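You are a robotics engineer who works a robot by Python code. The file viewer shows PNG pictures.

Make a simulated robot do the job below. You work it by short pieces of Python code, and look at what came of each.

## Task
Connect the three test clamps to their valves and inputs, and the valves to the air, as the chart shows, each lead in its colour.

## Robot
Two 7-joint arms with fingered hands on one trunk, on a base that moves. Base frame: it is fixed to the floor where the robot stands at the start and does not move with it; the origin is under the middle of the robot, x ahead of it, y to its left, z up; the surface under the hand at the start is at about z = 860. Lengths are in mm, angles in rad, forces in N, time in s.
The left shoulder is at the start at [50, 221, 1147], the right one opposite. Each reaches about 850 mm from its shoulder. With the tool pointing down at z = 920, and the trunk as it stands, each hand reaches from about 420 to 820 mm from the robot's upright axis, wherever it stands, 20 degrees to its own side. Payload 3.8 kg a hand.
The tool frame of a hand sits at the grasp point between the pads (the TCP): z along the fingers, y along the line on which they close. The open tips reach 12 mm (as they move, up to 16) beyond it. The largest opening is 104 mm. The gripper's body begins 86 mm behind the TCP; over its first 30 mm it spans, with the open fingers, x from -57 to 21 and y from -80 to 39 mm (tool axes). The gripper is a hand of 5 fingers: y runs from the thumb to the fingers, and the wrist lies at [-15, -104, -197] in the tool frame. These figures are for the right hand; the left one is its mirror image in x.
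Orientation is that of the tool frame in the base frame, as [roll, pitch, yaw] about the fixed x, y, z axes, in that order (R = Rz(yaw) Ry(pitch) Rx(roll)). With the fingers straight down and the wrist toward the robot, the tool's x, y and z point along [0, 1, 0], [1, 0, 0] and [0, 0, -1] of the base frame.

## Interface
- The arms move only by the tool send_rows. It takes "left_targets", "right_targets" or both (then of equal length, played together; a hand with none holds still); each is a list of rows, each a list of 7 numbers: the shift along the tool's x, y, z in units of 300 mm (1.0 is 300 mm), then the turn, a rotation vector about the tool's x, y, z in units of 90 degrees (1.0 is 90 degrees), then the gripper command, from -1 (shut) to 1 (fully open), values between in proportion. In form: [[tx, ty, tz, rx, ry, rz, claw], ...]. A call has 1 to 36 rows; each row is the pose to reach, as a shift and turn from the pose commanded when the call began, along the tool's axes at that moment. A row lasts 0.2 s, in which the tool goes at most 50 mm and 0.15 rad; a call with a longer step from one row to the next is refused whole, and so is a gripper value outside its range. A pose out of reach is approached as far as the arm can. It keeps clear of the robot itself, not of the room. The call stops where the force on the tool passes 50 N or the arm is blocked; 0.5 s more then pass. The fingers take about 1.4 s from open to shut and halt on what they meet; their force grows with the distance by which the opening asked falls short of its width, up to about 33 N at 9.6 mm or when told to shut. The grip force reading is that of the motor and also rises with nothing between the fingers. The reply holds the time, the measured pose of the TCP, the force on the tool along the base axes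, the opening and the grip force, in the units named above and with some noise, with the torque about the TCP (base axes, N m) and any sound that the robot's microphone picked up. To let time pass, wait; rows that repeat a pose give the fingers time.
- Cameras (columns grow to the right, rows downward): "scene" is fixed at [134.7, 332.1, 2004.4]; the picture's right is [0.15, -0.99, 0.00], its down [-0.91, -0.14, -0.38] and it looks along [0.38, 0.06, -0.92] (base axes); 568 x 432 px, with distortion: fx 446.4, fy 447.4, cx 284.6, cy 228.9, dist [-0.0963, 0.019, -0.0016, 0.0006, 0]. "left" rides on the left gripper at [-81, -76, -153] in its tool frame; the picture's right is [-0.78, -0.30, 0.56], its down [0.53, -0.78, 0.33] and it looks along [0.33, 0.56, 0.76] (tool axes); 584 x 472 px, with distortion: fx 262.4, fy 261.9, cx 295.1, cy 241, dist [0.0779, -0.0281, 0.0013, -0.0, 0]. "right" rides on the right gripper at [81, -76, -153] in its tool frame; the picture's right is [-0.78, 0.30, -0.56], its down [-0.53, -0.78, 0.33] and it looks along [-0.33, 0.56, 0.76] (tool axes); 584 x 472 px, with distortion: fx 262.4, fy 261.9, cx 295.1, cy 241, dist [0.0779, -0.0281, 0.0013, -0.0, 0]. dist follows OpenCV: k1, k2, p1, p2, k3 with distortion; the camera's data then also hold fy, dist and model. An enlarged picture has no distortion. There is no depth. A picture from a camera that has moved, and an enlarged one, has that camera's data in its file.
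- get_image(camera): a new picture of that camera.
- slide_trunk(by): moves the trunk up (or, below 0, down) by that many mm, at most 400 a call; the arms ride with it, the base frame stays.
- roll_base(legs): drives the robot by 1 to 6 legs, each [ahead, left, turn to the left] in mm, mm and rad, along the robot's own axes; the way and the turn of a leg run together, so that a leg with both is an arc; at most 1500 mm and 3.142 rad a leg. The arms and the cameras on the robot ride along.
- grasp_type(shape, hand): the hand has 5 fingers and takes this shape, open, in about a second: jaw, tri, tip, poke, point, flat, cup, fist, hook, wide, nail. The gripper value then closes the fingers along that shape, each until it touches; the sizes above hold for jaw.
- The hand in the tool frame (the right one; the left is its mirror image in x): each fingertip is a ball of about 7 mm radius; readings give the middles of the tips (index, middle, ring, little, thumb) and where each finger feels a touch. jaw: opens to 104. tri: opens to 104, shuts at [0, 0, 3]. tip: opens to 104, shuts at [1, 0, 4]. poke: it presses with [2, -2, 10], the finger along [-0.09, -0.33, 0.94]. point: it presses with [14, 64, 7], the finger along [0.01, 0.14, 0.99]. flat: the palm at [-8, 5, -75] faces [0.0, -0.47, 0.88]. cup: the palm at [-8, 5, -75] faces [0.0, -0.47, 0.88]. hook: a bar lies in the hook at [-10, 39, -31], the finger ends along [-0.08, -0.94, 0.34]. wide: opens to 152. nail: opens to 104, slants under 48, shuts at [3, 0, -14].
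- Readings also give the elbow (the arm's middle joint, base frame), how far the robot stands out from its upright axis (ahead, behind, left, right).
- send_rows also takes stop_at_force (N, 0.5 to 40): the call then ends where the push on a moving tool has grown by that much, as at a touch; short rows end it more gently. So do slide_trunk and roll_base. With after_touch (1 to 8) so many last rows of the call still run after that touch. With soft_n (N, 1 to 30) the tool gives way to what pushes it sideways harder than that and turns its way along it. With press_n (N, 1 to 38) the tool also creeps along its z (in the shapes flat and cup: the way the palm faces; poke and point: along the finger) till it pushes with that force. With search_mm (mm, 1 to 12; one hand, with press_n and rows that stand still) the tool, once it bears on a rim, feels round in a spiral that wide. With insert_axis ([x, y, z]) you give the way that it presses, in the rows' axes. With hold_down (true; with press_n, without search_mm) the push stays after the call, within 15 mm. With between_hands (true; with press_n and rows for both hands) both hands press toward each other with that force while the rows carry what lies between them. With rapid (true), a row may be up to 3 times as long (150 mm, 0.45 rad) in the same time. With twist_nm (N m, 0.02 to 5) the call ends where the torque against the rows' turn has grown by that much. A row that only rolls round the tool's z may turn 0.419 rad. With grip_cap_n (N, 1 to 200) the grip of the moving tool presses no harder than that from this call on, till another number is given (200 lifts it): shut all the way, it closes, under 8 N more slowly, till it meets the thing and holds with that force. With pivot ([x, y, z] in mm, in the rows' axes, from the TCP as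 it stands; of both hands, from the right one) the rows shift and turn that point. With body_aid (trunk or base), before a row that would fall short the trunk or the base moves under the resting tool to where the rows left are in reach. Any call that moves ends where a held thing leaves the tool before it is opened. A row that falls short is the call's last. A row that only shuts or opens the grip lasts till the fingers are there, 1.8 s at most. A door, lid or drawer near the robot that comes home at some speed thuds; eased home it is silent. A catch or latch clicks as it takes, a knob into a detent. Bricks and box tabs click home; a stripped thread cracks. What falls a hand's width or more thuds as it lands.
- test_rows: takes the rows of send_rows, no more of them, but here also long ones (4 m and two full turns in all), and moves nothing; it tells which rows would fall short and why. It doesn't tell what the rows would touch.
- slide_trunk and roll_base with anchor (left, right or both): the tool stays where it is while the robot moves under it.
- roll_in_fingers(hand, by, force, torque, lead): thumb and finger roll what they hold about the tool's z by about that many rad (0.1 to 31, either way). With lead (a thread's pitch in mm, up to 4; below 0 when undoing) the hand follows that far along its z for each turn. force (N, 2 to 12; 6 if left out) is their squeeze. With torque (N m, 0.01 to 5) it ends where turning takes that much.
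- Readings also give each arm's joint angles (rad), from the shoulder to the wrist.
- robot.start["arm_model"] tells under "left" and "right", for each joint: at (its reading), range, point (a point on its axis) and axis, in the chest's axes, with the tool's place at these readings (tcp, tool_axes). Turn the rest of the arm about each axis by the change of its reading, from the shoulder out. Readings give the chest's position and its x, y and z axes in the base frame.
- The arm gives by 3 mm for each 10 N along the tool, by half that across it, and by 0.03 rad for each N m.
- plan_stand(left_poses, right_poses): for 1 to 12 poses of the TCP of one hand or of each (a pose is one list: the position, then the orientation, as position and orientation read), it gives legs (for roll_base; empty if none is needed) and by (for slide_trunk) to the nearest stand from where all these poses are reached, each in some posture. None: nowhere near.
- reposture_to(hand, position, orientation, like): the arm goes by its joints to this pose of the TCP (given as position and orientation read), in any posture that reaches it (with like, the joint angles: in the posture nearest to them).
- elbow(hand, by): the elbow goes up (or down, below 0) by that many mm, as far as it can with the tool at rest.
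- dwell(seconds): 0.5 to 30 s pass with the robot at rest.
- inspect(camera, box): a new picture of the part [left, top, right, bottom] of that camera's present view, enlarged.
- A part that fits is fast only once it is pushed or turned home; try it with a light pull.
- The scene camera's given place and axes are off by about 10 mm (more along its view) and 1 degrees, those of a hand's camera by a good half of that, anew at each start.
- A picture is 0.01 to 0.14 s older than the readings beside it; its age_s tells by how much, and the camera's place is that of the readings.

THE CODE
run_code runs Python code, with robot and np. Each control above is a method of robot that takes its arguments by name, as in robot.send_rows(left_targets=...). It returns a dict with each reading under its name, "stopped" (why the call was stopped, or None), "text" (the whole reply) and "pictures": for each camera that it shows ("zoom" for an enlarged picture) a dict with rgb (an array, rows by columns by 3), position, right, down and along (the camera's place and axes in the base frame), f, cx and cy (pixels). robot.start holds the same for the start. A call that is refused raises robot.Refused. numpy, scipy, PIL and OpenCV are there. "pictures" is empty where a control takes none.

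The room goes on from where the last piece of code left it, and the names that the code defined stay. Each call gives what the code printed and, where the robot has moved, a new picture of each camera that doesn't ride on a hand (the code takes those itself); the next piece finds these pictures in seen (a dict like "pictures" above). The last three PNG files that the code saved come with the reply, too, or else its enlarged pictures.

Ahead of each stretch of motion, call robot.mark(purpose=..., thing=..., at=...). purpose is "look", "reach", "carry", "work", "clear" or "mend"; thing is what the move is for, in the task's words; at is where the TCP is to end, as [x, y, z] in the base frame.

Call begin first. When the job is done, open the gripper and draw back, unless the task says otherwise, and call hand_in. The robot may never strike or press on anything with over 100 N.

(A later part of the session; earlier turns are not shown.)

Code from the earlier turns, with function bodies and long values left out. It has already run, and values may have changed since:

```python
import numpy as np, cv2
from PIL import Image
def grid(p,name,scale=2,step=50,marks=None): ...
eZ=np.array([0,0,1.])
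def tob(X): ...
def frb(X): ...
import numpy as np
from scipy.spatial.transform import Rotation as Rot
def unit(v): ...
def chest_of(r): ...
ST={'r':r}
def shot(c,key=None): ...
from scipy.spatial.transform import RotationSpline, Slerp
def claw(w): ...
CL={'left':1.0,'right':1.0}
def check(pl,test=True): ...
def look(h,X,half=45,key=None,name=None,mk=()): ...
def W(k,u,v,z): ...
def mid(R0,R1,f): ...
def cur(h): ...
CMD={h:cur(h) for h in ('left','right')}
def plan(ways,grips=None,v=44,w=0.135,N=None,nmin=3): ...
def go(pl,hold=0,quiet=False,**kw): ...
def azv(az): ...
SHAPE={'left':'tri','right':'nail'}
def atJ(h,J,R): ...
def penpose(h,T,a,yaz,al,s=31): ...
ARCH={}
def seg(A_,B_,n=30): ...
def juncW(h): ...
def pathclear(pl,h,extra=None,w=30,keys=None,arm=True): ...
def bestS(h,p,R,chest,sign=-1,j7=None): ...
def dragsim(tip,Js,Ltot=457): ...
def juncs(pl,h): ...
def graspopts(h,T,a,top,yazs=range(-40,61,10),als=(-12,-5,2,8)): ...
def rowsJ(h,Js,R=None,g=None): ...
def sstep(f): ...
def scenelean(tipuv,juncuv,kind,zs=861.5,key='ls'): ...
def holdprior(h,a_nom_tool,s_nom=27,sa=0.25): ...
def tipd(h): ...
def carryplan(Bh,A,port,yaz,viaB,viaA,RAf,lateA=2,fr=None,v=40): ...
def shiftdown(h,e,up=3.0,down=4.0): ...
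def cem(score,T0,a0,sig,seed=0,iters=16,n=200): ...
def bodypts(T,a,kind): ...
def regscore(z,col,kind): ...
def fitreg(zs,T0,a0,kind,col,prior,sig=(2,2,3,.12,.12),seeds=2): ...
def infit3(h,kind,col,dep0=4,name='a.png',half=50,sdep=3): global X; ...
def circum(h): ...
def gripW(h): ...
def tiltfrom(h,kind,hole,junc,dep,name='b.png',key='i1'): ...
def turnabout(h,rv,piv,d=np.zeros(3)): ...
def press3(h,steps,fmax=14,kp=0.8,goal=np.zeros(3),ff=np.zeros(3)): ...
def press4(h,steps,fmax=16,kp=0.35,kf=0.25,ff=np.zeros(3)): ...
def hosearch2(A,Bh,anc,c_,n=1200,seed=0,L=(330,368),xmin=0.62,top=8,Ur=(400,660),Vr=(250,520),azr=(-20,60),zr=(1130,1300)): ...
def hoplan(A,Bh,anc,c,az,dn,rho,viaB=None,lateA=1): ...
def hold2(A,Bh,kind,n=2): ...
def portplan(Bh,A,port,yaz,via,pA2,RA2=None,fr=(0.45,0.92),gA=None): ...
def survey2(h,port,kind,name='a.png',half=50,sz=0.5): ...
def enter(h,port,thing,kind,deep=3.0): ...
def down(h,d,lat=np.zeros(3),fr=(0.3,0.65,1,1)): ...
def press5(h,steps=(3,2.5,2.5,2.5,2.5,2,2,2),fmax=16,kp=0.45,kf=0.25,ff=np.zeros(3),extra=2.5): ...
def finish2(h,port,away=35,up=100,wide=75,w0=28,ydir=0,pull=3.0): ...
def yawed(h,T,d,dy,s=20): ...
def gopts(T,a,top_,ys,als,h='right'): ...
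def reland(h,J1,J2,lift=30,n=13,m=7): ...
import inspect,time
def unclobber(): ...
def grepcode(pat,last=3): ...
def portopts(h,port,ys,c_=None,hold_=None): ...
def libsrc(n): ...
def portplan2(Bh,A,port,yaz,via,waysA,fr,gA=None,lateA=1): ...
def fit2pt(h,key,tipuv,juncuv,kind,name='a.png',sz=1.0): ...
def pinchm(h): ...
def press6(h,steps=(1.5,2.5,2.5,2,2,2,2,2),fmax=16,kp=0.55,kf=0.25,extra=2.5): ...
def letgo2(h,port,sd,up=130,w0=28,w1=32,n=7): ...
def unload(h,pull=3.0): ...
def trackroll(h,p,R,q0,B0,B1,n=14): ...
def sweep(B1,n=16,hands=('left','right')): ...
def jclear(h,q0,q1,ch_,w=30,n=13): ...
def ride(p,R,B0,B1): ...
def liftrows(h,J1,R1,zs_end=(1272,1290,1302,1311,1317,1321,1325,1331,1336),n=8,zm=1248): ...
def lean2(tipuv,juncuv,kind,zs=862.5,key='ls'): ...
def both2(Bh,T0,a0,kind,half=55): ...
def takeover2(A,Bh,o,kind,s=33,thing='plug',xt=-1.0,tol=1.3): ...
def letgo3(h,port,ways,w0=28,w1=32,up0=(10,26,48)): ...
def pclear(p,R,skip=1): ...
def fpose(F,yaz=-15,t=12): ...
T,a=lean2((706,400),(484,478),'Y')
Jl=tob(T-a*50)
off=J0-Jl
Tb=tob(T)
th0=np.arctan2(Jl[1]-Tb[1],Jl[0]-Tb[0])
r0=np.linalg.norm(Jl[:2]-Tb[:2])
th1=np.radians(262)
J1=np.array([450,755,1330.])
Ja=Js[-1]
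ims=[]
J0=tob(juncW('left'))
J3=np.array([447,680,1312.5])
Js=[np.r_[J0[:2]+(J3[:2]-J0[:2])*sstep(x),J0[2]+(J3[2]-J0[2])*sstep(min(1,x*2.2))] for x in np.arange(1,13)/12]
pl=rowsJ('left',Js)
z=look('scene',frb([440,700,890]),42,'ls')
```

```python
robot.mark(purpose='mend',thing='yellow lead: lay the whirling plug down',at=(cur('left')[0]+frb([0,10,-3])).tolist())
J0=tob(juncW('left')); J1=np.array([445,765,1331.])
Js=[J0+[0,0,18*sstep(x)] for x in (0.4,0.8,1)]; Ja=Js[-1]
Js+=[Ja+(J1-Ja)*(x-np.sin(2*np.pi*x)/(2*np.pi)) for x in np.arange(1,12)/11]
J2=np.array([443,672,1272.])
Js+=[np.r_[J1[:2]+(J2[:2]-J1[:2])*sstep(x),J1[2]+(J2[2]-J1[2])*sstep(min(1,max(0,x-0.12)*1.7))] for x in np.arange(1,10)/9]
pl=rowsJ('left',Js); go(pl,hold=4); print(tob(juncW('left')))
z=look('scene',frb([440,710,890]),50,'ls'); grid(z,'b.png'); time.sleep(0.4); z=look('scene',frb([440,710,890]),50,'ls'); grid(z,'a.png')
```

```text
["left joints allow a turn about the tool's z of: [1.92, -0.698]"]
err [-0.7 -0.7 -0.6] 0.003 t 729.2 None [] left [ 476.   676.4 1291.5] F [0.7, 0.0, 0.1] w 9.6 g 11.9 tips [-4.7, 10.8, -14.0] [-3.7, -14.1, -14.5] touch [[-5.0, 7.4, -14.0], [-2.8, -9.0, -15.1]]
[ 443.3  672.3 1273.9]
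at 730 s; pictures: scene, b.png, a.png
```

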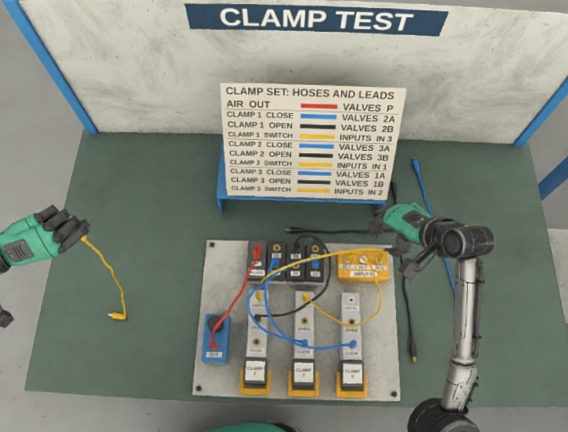

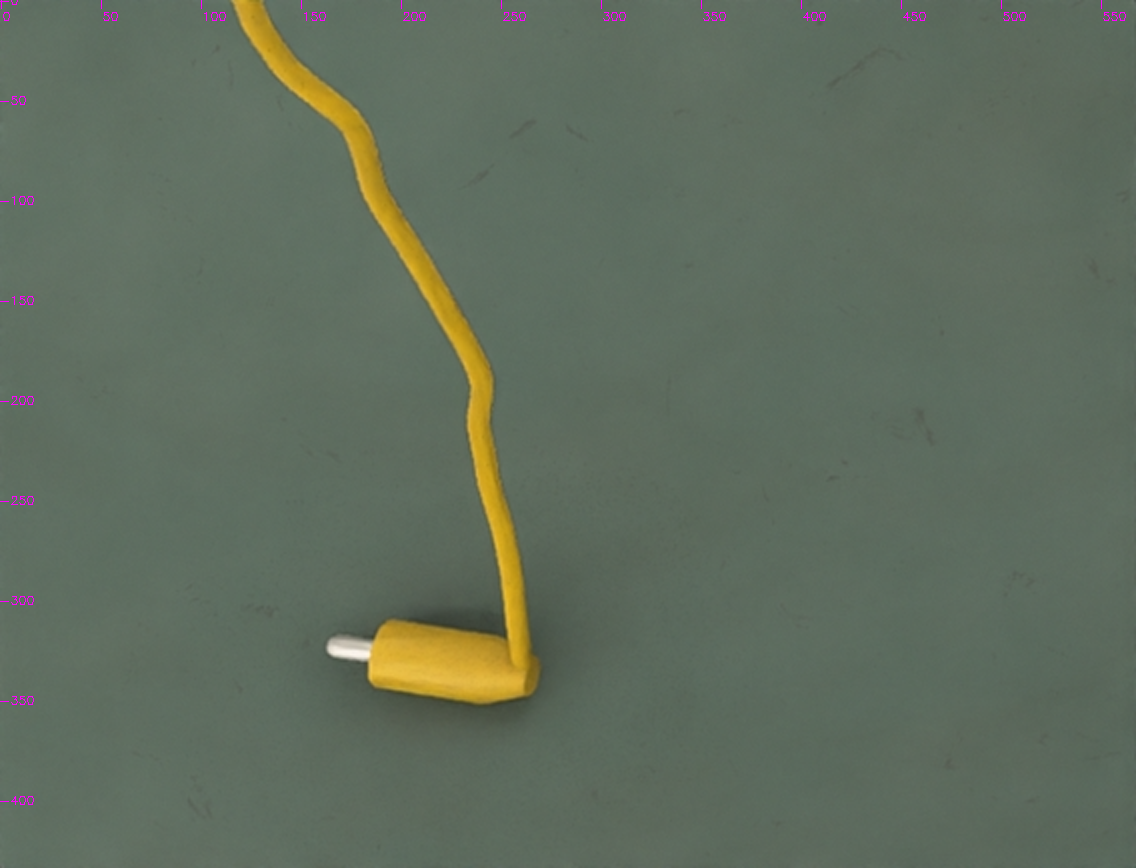

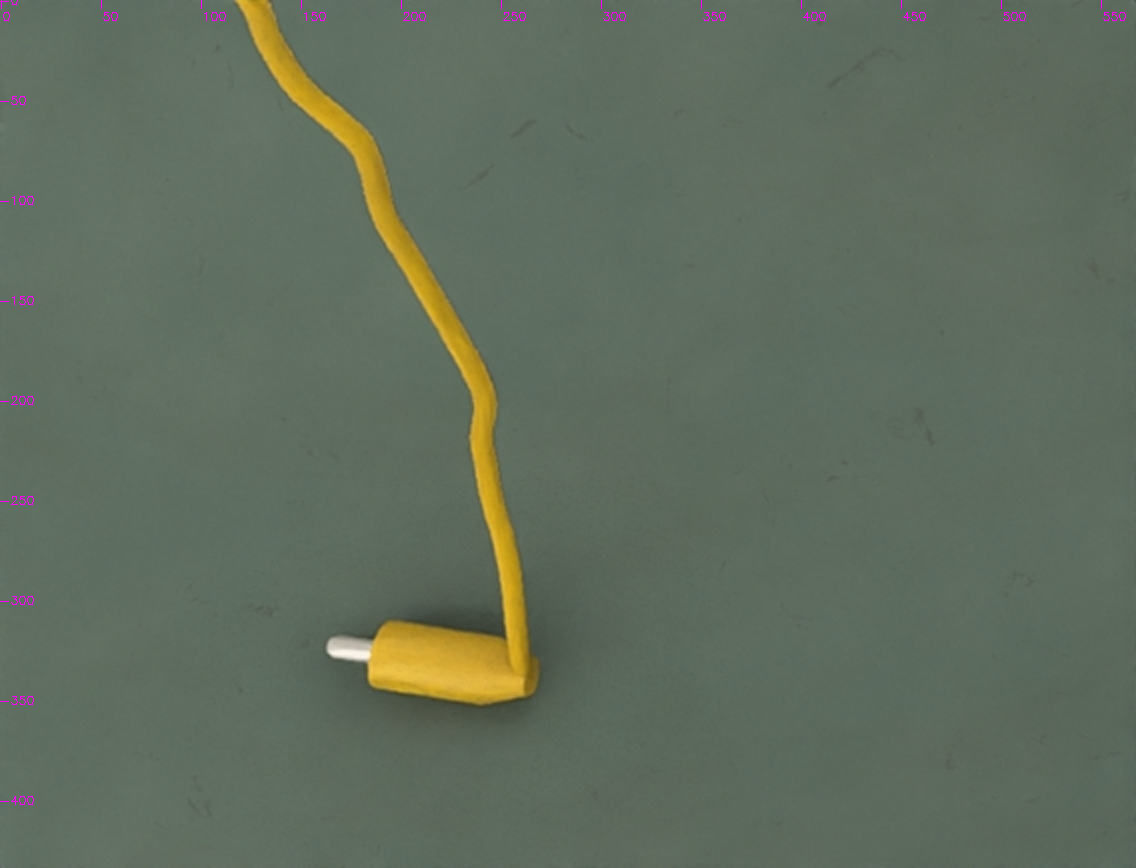

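```python
print(tob(W('ls',330,646,868)),tob(W('ls',533,677,868)))
J0=tob(juncW('left')); J1=np.array([408,688,1311.])
robot.mark(purpose='carry',thing='yellow lead',at=(cur('left')[0]+frb(J1-J0)).tolist())
Js=[np.r_[J0[:2]+(J1[:2]-J0[:2])*sstep(min(1,x*1.6)),J0[2]+(J1[2]-J0[2])*sstep(x)] for x in np.arange(1,12)/11]
pl=rowsJ('left',Js); go(pl,hold=3); print(tob(juncW('left')))
z=look('scene',frb([400,730,890]),42,'ls'); grid(z,'b.png'); time.sleep(0.4); z=look('scene',frb([400,730,890]),42,'ls'); grid(z,'a.png')
```

```text
[391.6 767.9 868. ] [385.6 718.9 868. ]
["left joints allow a turn about the tool's z of: [2.094, -0.524]"]
err [-1.  -0.4  0.1] 0.003 t 733.3 None [] left [ 441.5  690.3 1328.8] F [0.5, 0.7, -0.8] w 9.4 g 12.0 tips [-4.7, 10.8, -14.0] [-3.7, -14.1, -14.5] touch [[-4.5, 7.0, -14.4], [-4.1, -9.3, -14.7]]
[ 408.3  687.6 1310.2]
at 734 s; pictures: scene, b.png, a.png
```

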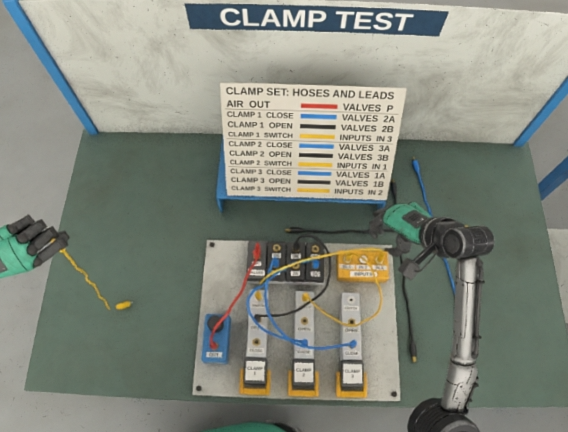

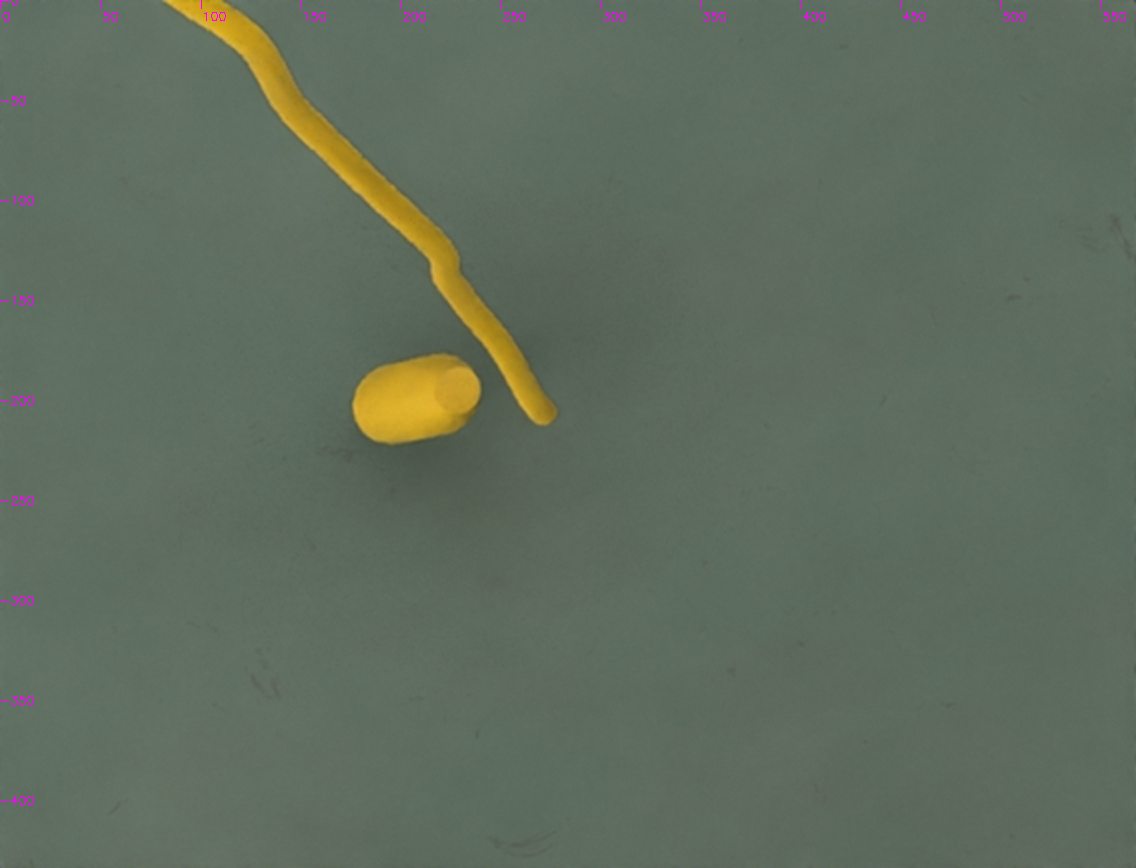

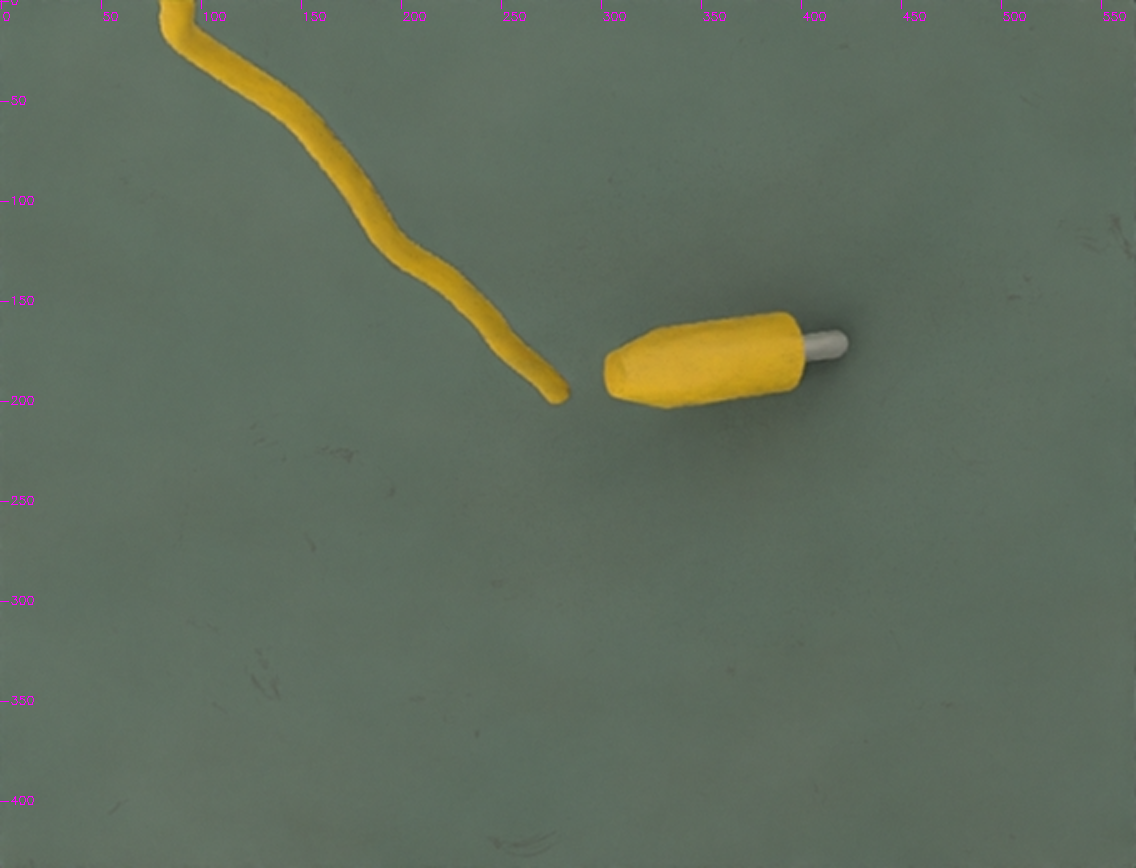

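```python
robot.mark(purpose='mend',thing='yellow lead: lay the swinging plug down',at=(cur('left')[0]+frb([30,-20,-40])).tolist())
J0=tob(juncW('left')); J1=np.array([440,785,1318.])
Js=[J0+(J1-J0)*(x-np.sin(2*np.pi*x)/(2*np.pi)) for x in np.arange(1,9)/8]
J2=np.array([440,660,1268.])
Js+=[np.r_[J1[:2]+(J2[:2]-J1[:2])*sstep(x),J1[2]+(J2[2]-J1[2])*sstep(min(1,max(0,x-0.1)*2.2))] for x in np.arange(1,11)/10]
pl=rowsJ('left',Js); go(pl,hold=4); print(tob(juncW('left')))
z=look('scene',frb([420,730,890]),55,'ls'); grid(z,'b.png'); time.sleep(0.4); z=look('scene',frb([420,730,890]),55,'ls'); grid(z,'a.png')
for lean in (42,50,56):
    for V_ in (730,770):
        a_=unit(azv(85)*np.sin(np.radians(lean))-eZ*np.cos(np.radians(lean))); T_=frb([400,V_,862.5]); print('lean',lean,V_); gopts(T_,a_,T_-a_*50+eZ*410,[-20,-8],[6])
```

```text
["left joints allow a turn about the tool's z of: [2.094, -0.698]"]
err [-1.6 -0.9  0.1] 0.003 t 738.9 None [] left [ 472.8  663.7 1288. ] F [0.2, -0.3, 0.4] w 9.5 g 11.9 tips [-4.7, 10.8, -14.0] [-3.7, -14.1, -14.5] touch [[-4.0, 6.4, -13.7], [-4.0, -9.3, -15.3]]
[ 440.5  660.5 1268.1]
lean 42 730
-20 6 (0.7, 85, 13) 22 (28.0, 'table') pre (29.5, 'table') (0.77, 59, 20)
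-8 6 (0.73, 73, 12) 21 (31.4, 'table') pre (32.9, 'table') (0.74, 44, 12)
lean 42 770
-20 6 (0.56, 124, 20) 22 (28.0, 'table') pre (29.5, 'table') (0.67, 96, 19)
-8 6 (0.6, 111, 22) 21 (31.4, 'table') pre (32.9, 'table') (0.71, 82, 14)
lean 50 730
-20 6 (0.64, 56, 12) 22 (19.4, 'table') pre (16.7, 'table') (0.58, 29, 5)
-8 6 (0.62, 47, 11) 21 (20.8, 'table') pre (17.8, 'table') (0.47, 19, 2)
lean 50 770
-20 6 (0.64, 95, 13) 22 (19.4, 'table') pre (16.7, 'table') (0.65, 66, 13)
-8 6 (0.63, 85, 10) 21 (20.8, 'table') pre (17.8, 'table') (0.62, 55, 14)
lean 56 730
-20 6 (0.51, 37, 4) 23 (9.4, 'table') pre (3.4, 'table') (0.36, 12, 3)
-8 6 (0.42, 31, 2) 21 (10.8, 'table') pre (4.5, 'table') (0.24, 6, 7)
lean 56 770
-20 6 (0.54, 75, 8) 23 (9.4, 'table') pre (3.4, 'table') (0.52, 47, 12)
-8 6 (0.49, 69, 9) 21 (10.8, 'table') pre (4.5, 'table') (0.42, 40, 7)
at 740 s; pictures: scene, b.png, a.png
```

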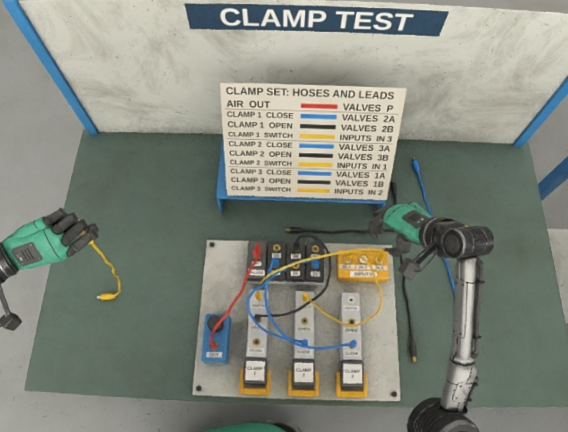

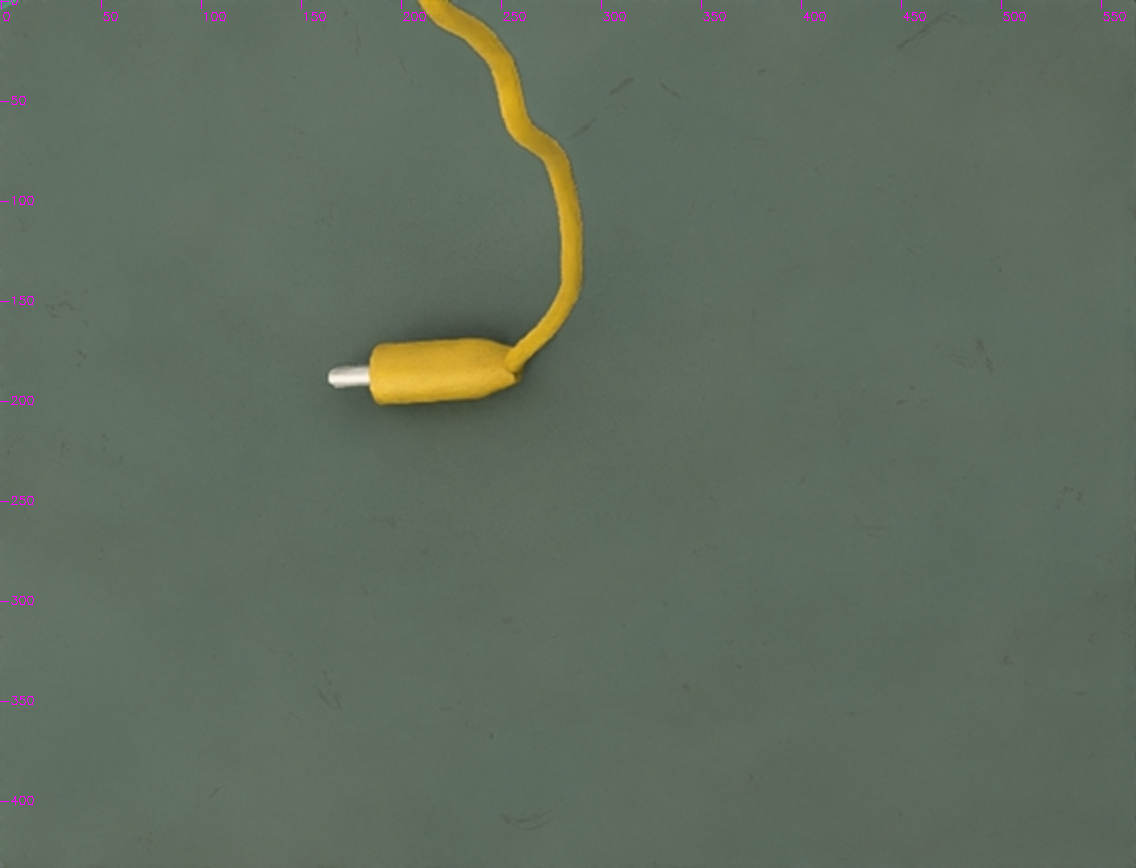

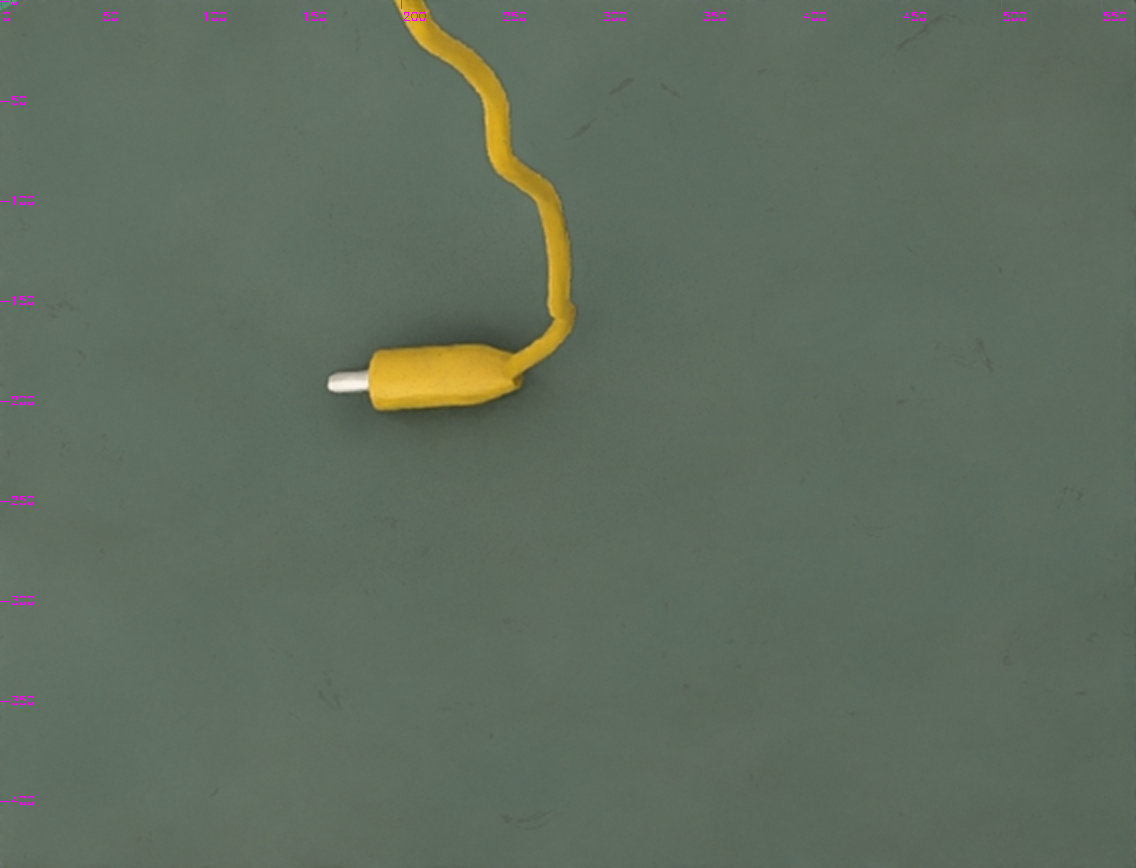

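```python
Tf=W('ls',330,382,868); Jf=W('ls',520,372,868); df=unit(Tf-Jf); print(tob(Tf),tob(Jf),np.degrees(np.arctan2(*tob(df)[[1,0]])))
for lean in (44,50):
    a_=unit(df*np.sin(np.radians(lean))-eZ*np.cos(np.radians(lean))); T_=np.r_[Tf[:2],862.5]; print('lean',lean); gopts(T_,a_,T_-a_*50+eZ*410,[-20,-8,5],[6])
print(bestS('left',*atJ('left',[450,755,1305],CMD['left'][1]),chest_of(ST['r'])))
```

```text
[435.9 807.1 868. ] [440.  757.3 868. ] 94.67610881343774
lean 44
-20 6 (0.43, 148, 8) 20 (23.7, 'table') pre (24.4, 'table') (0.55, 117, 2)
-8 6 (0.47, 133, 0) 23 (27.1, 'table') pre (27.4, 'table') (0.59, 102, 1)
5 6 (0.51, 120, -3) 21 (30.8, 'table') pre (31.2, 'table') (0.6, 89, -6)
lean 50
-20 6 (0.5, 124, -4) 20 (18.7, 'table') pre (16.0, 'table') (0.61, 92, -3)
-8 6 (0.53, 113, -4) 23 (19.6, 'table') pre (16.8, 'table') (0.59, 81, -4)
5 6 (0.53, 101, 0) 20 (21.3, 'table') pre (18.3, 'table') (0.54, 71, -16)
(0.74, array([ 1.6,  0.6, -0.6,  1.1,  1.9, -1.3, -1.5]))
at 740 s; pictures: none, as the robot has not moved
```

```python
J0=tob(juncW('left')); J1=np.array([441,764,1307.5])
robot.mark(purpose='carry',thing='yellow lead',at=(cur('left')[0]+frb(J1-J0)).tolist())
Js=[np.r_[J0[:2]+(J1[:2]-J0[:2])*sstep(min(1,x*1.9)),J0[2]+(J1[2]-J0[2])*sstep(max(0,x-0.2)/0.8)] for x in np.arange(1,16)/15]
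pl=rowsJ('left',Js); go(pl,hold=3); print(tob(juncW('left')))
z=look('scene',frb([436,780,890]),42,'ls'); grid(z,'b.png'); time.sleep(0.4); z=look('scene',frb([436,780,890]),42,'ls'); grid(z,'a.png')
```

```text
["left joints allow a turn about the tool's z of: [1.047, -0.873]"]
err [-0.6  0.5  0.4] 0.002 t 743.8 None [] left [ 472.1  766.2 1325.3] F [0.9, 0.2, -0.5] w 9.4 g 12.4 tips [-4.7, 10.8, -14.0] [-3.7, -14.1, -14.5] touch [[-3.2, 6.9, -13.2], [-4.4, -9.4, -14.5]]
[ 440.   762.5 1307.3]
at 745 s; pictures: scene, b.png, a.png
```

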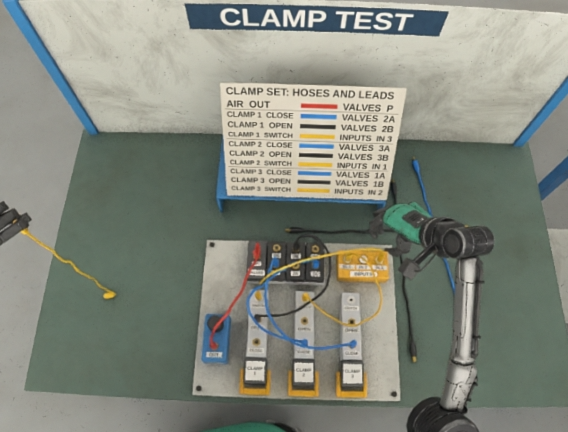

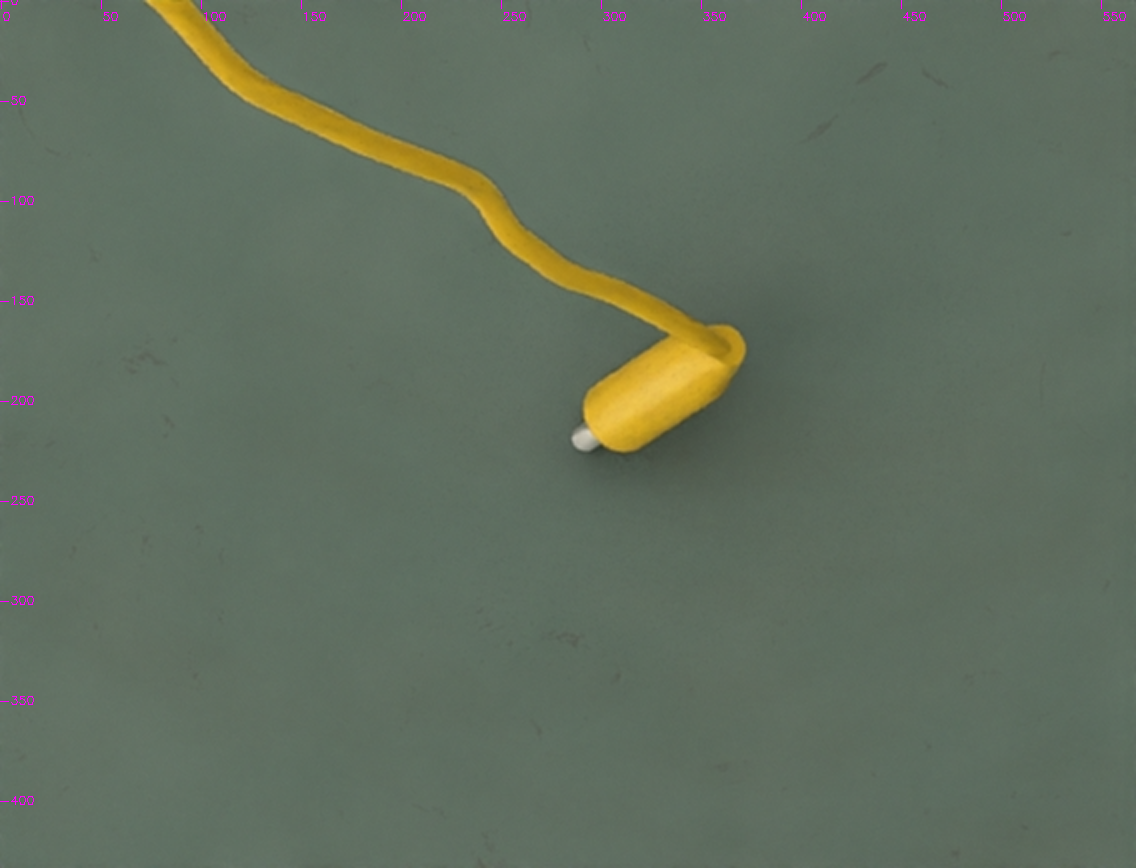

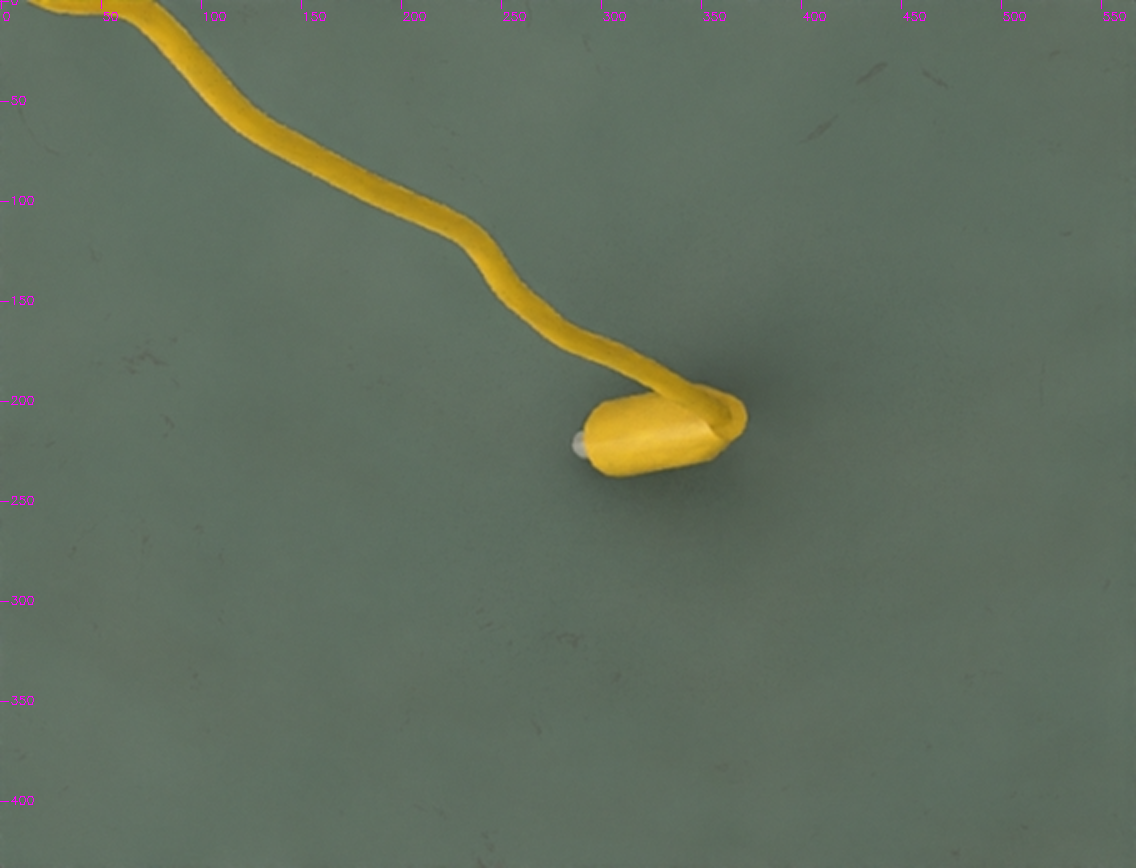

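```python
ims=[]
for i in range(6):
    z=look('scene',frb([438,775,885]),22,'ls'); ims.append(cv2.resize(z['rgb'],(568,432))); time.sleep(0.25)
Image.fromarray(np.vstack([np.hstack(ims[:3]),np.hstack(ims[3:])])).save('a.png')
```

```text
at 745 s; pictures: a.png
```

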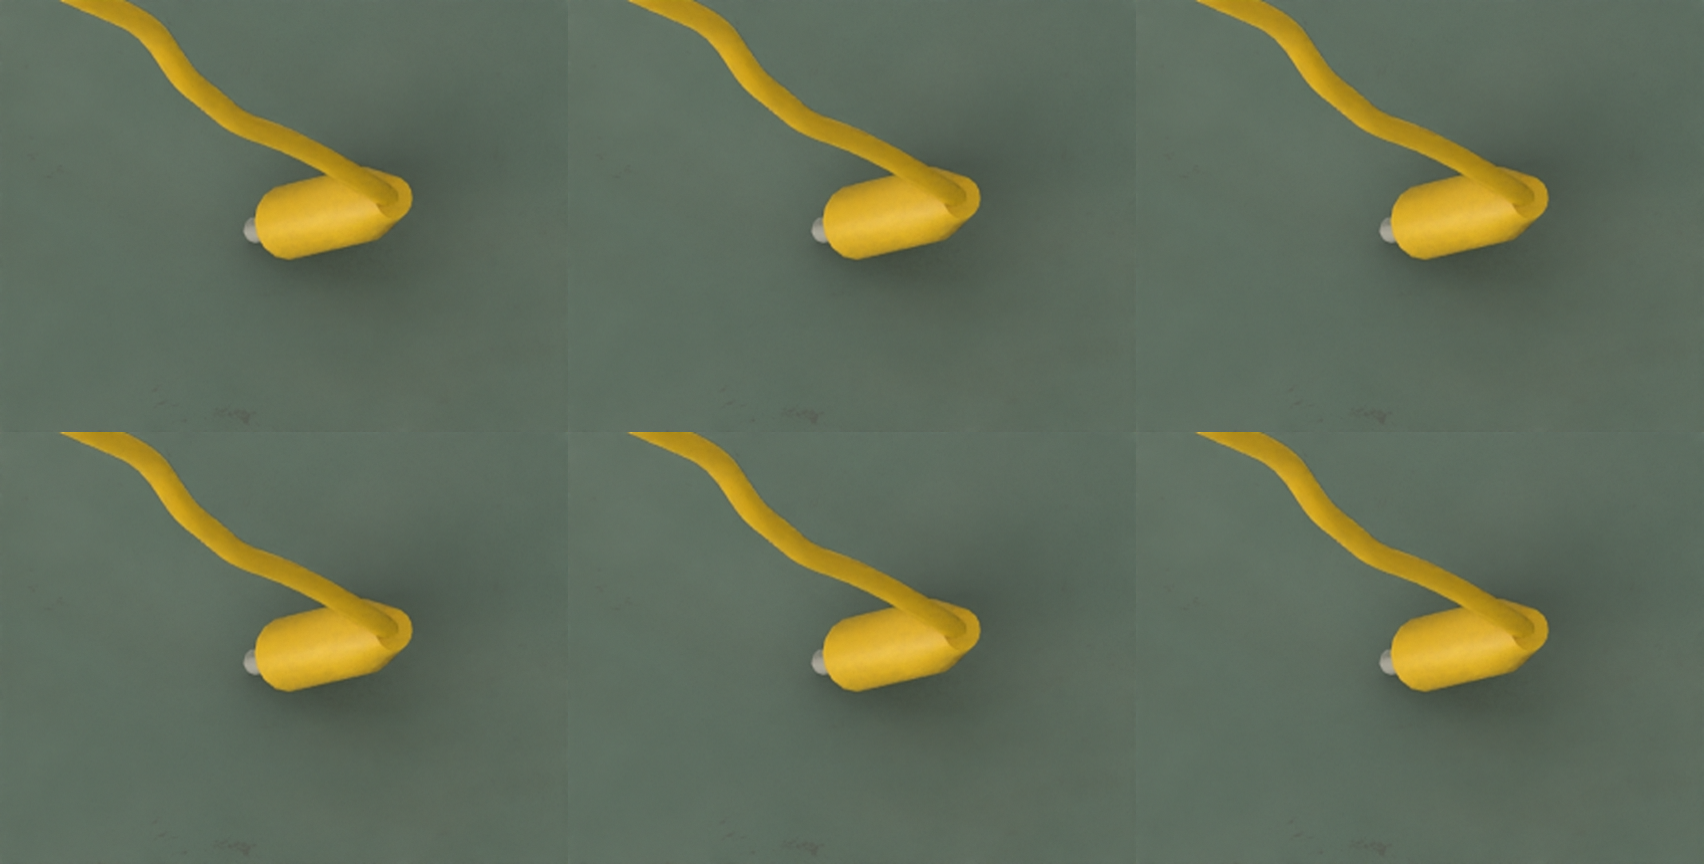

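```python
import inspect
print(tob(cur('left')[0]),tob(cur('right')[0]),SHAPE,CL)
z=look('scene',frb([438,775,885]),22,'ls'); grid(z,'b.png')
T,a=lean2((498,462),(784,396),'Y')
s=shot('scene','s'); grid(s,'c.png')
```

```text
[ 471.6  766.6 1325.4] [ 502.9  107.7 1159.1] {'left': 'nail', 'right': 'tri'} {'left': -1.0, 'right': -0.3846153846153846}
[440.5 792.5 862.5] [441.7 751.7 891.2] [ -2.4  81.7 -57.6] lean 55 toward 92
at 745 s; pictures: b.png, a.png, c.png
```

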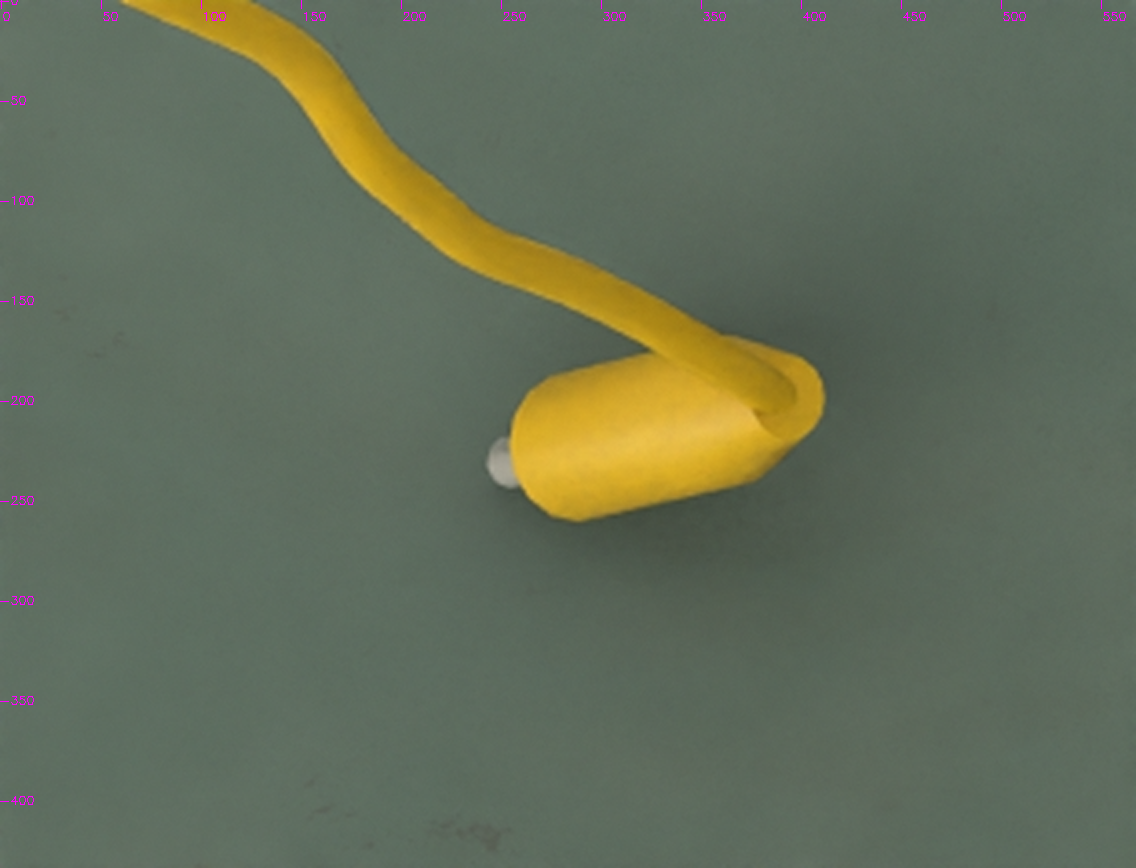

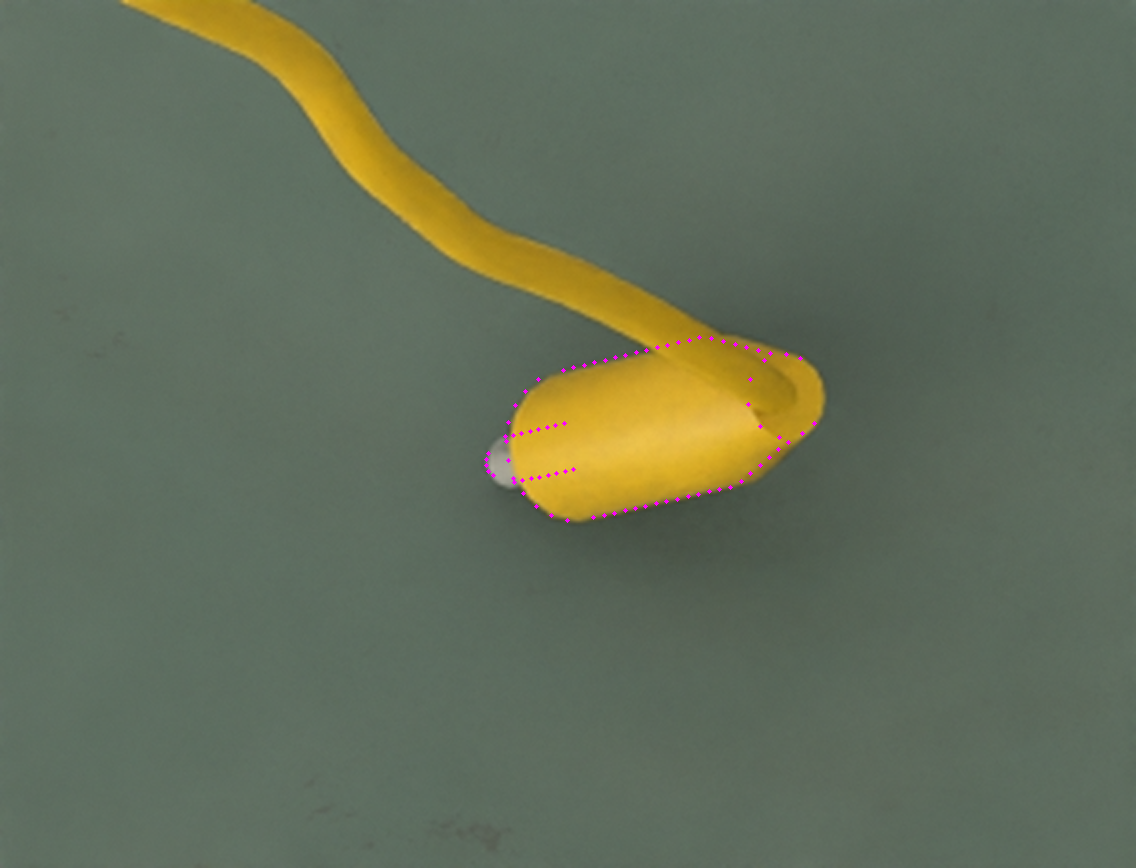

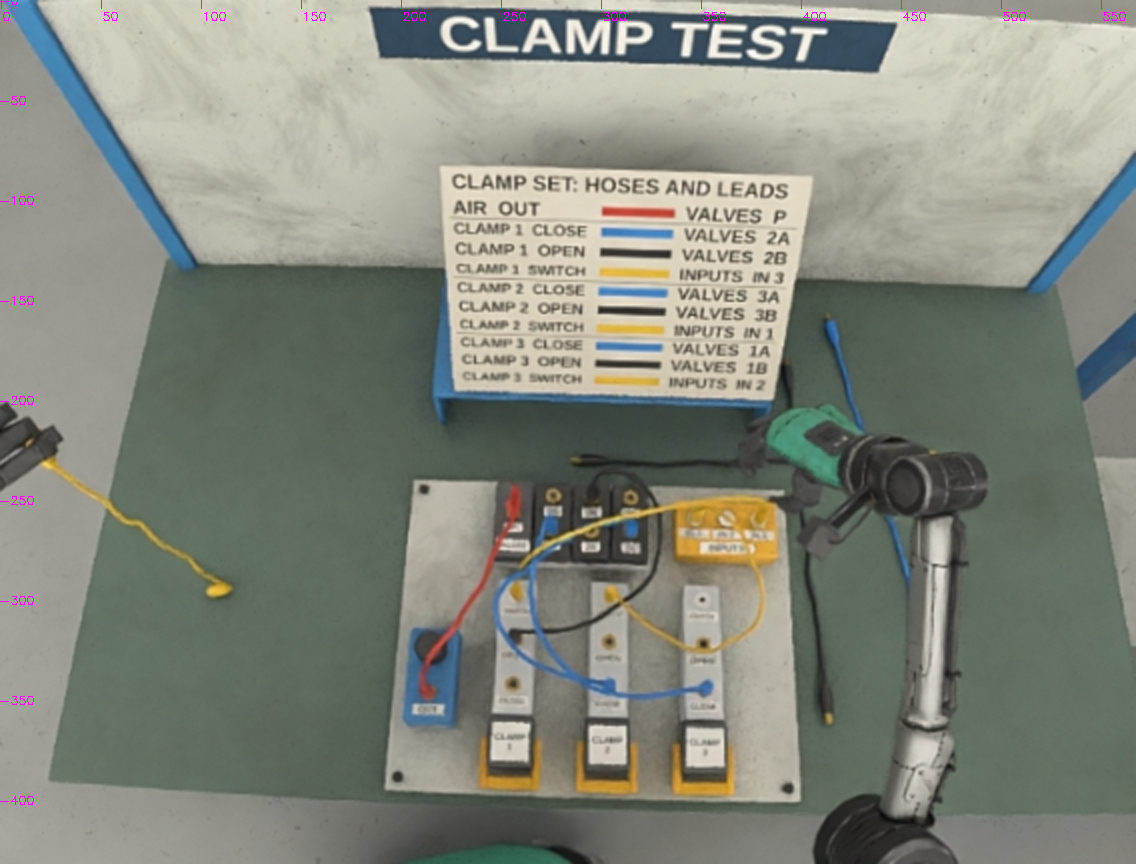

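```python
gopts(T,a,juncW('left'),[-20,-8,5,15],[0,3,6])
```

```text
-20 0 (0.39, 80, -15) 23 (3.5, 'table') pre (-4.9, 'table') (0.34, 48, -25)
-20 3 (0.49, 86, -8) 22 (7.2, 'table') pre (0.4, 'table') (0.44, 55, -25)
-20 6 (0.56, 93, -1) 21 (10.8, 'table') pre (5.7, 'table') (0.52, 62, -22)
-8 0 (0.34, 71, -23) 23 (4.6, 'table') pre (-4.3, 'table') (0.22, 41, -18)
-8 3 (0.41, 78, -17) 23 (8.3, 'table') pre (1.1, 'table') (0.31, 46, -26)
-8 6 (0.49, 84, -5) 22 (12.0, 'table') pre (6.4, 'table') (0.42, 53, -26)
5 0 (0.25, 63, -32) 21 (6.3, 'table') pre (-2.6, 'table') (0.1, 34, -13)
5 3 (0.32, 69, -26) 20 (10.0, 'table') pre (2.7, 'table') (0.19, 39, -17)
5 6 (0.44, 76, -15) 20 (13.7, 'table') pre (8.1, 'table') (0.29, 45, -22)
15 0 (0.18, 58, -33) 18 (8.0, 'table') pre (-0.7, 'table') (0.01, 30, -18)
15 3 (0.26, 63, -28) 18 (11.7, 'table') pre (4.6, 'table') (0.1, 35, -13)
15 6 (0.36, 69, -21) 18 (15.2, 'table') pre (9.7, 'table') (0.19, 40, -17)
at 745 s; pictures: none, as the robot has not moved
```

```python
for ln in (47,40):
    a_=frb([0,np.sin(np.radians(ln)),-np.cos(np.radians(ln))]); print('lean',ln, tob(T-a_*50))
    gopts(T,a_,juncW('left')+[0,0,8],[-20,-8,5],[3,6])
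for k in ARCH: print(k,tob(ARCH[k][np.argmax(ARCH[k][:,2])]))
print(ST['r']['right_joint angles'],ST['r']['right_elbow'] if 'right_elbow' in ST['r'] else None, chest_of(ST['r'])[0])
```

```text
lean 47 [440.5 755.9 896.6]
-20 3 (0.54, 114, -1) 22 (20.3, 'table') pre (17.8, 'table') (0.62, 82, -7)
-20 6 (0.51, 122, -1) 21 (22.5, 'table') pre (21.3, 'table') (0.63, 91, -3)
-8 3 (0.56, 102, 2) 23 (21.4, 'table') pre (18.5, 'table') (0.59, 70, -13)
-8 6 (0.55, 110, 0) 23 (25.1, 'table') pre (23.8, 'table') (0.63, 78, -6)
5 3 (0.55, 90, 2) 20 (23.3, 'table') pre (20.3, 'table') (0.5, 58, -20)
5 6 (0.55, 97, 4) 20 (26.9, 'table') pre (25.6, 'table') (0.61, 66, -12)
lean 40 [440.5 760.3 900.8]
-20 3 (0.46, 141, 7) 22 (27.0, 'table') pre (28.1, 'table') (0.58, 110, 7)
-20 6 (0.43, 150, 12) 21 (28.2, 'table') pre (31.0, 'table') (0.55, 120, 7)
-8 3 (0.5, 126, 1) 23 (30.3, 'table') pre (31.2, 'table') (0.62, 95, 1)
-8 6 (0.47, 135, 4) 22 (31.5, 'table') pre (34.1, 'table') (0.59, 105, 6)
5 3 (0.55, 111, 0) 20 (34.0, 'table') pre (35.0, 'table') (0.63, 80, -5)
5 6 (0.52, 120, 0) 18 (35.3, 'table') pre (38.0, 'table') (0.63, 89, -5)
R [ 382.8  420.9 1079.9]
B1 [ 476.9  331.4 1038.7]
K1 [ 565.9  244.5 1011.8]
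Y1 [ 491.5  108.3 1007.7]
B2 [ 439.   340.3 1057.8]
Y2 [ 496.9  266.2 1044.8]
[1.745, 1.262, -1.056, 1.147, 1.733, -1.536, -0.421] [139.4, 52.3, 1192.6] [-169.5  462.7 1176.5]
at 745 s; pictures: none, as the robot has not moved
```

```python
ln=42; a_=frb([0,np.sin(np.radians(ln)),-np.cos(np.radians(ln))])
pg,Rg=penpose('right',T,a_,-10,4); pp=pg+Rg@[-30,0,-20]
print(tob(pg),tob(pp),tob(Rg.T*100) if False else [tob(Rg[:,i]*100) for i in range(3)])
p0,R0=CMD['right']
ways=[(frb([515,300,1175]),mid(R0,Rg,0.3) if False else Slerp([0,1],Rot.from_matrix([R0,Rg]))(0.3).as_matrix()),
      (frb([510,490,1145]),Slerp([0,1],Rot.from_matrix([R0,Rg]))(0.62).as_matrix()),
      (frb([470,650,1025]),Slerp([0,1],Rot.from_matrix([R0,Rg]))(0.9).as_matrix()),
      (pp+frb([0,-25,25]),Rg),(pp,Rg)]
pl=plan({'right':ways},{'right':claw(36)})
N=len(pl['right'][0]); pL,RL=CMD['left']
f=np.minimum(1,(np.arange(N)+1)/8.); f=f*f*(3-2*f)
pl['left']=(pL+np.outer(f,[0,0,8.]),Rot.from_matrix([RL]*N),np.full(N,-1.))
check(pl); cab=seg(T-a_*52,juncW('left'),60)[4:]; pathclear(pl,'right',cab,36)
```

```text
[439.9 769.9 888. ] [436.2 734.2 885.4] [array([13. , 78.2, 61. ]), array([99.2, -9.7, -8.7]), array([ -0.9,  61.6, -78.8])]
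left N 20 clear 0 (99.0, 'table', [-2.0, 15.0, -14.0]) track (0.01, 0.47, 63) [1.86, 0.76, -1.11, 1.1, 2.4, -1.09, -1.6]
right N 20 clear 19 (25.9, 'table', [-9.5, 36.27272727272727, -24.0]) track (0.57, 0.4, 63) [1.12, 0.19, -1.24, 1.42, 0.43, -1.05, 1.8]
arm-arm 13 160
every row is in reach
left fingertips at the last pose, as now bent (base frame): [[362.0, 809.0, 1343.0], [333.0, 837.0, 1371.0], [337.0, 847.0, 1385.0], [339.0, 854.0, 1395.0], [361.0, 832.0, 1333.0]]
right fingertips at the last pose, as now bent (base frame): [[367.0, 792.0, 886.0], [366.0, 778.0, 875.0], [341.0, 728.0, 915.0], [340.0, 715.0, 913.0], [320.0, 783.0, 886.0]]
[[118, 99, 611, 0.62, 309], [118, 99, 582, 0.62, 290], [118, 99, 540, 0.68, 297], [117, 99, 499, 0.73, 288], [116, 99, 458, 0.76, 277], [113, 99, 417, 0.78, 276], [102, 99, 377, 0.85, 256], [92, 99, 336, 0.87, 236], [97, 99, 296, 0.9, 221], [113, 99, 257, 0.94, 195], [123, 99, 220, 0.93, 169], [123, 99, 187, 0.91, 141], [114, 99, 153, 0.9, 109], [100, 99, 121, 0.89, 83], [86, 99, 93, 0.9, 63], [72, 99, 73, 0.86, 39], [64, 87, 59, 0.81, 15], [70, 50, 41, 0.73, -7], [83, 32, 39, 0.66, -7], [88, 26, 40, 0.63, -1]]
at 745 s; pictures: scene
```

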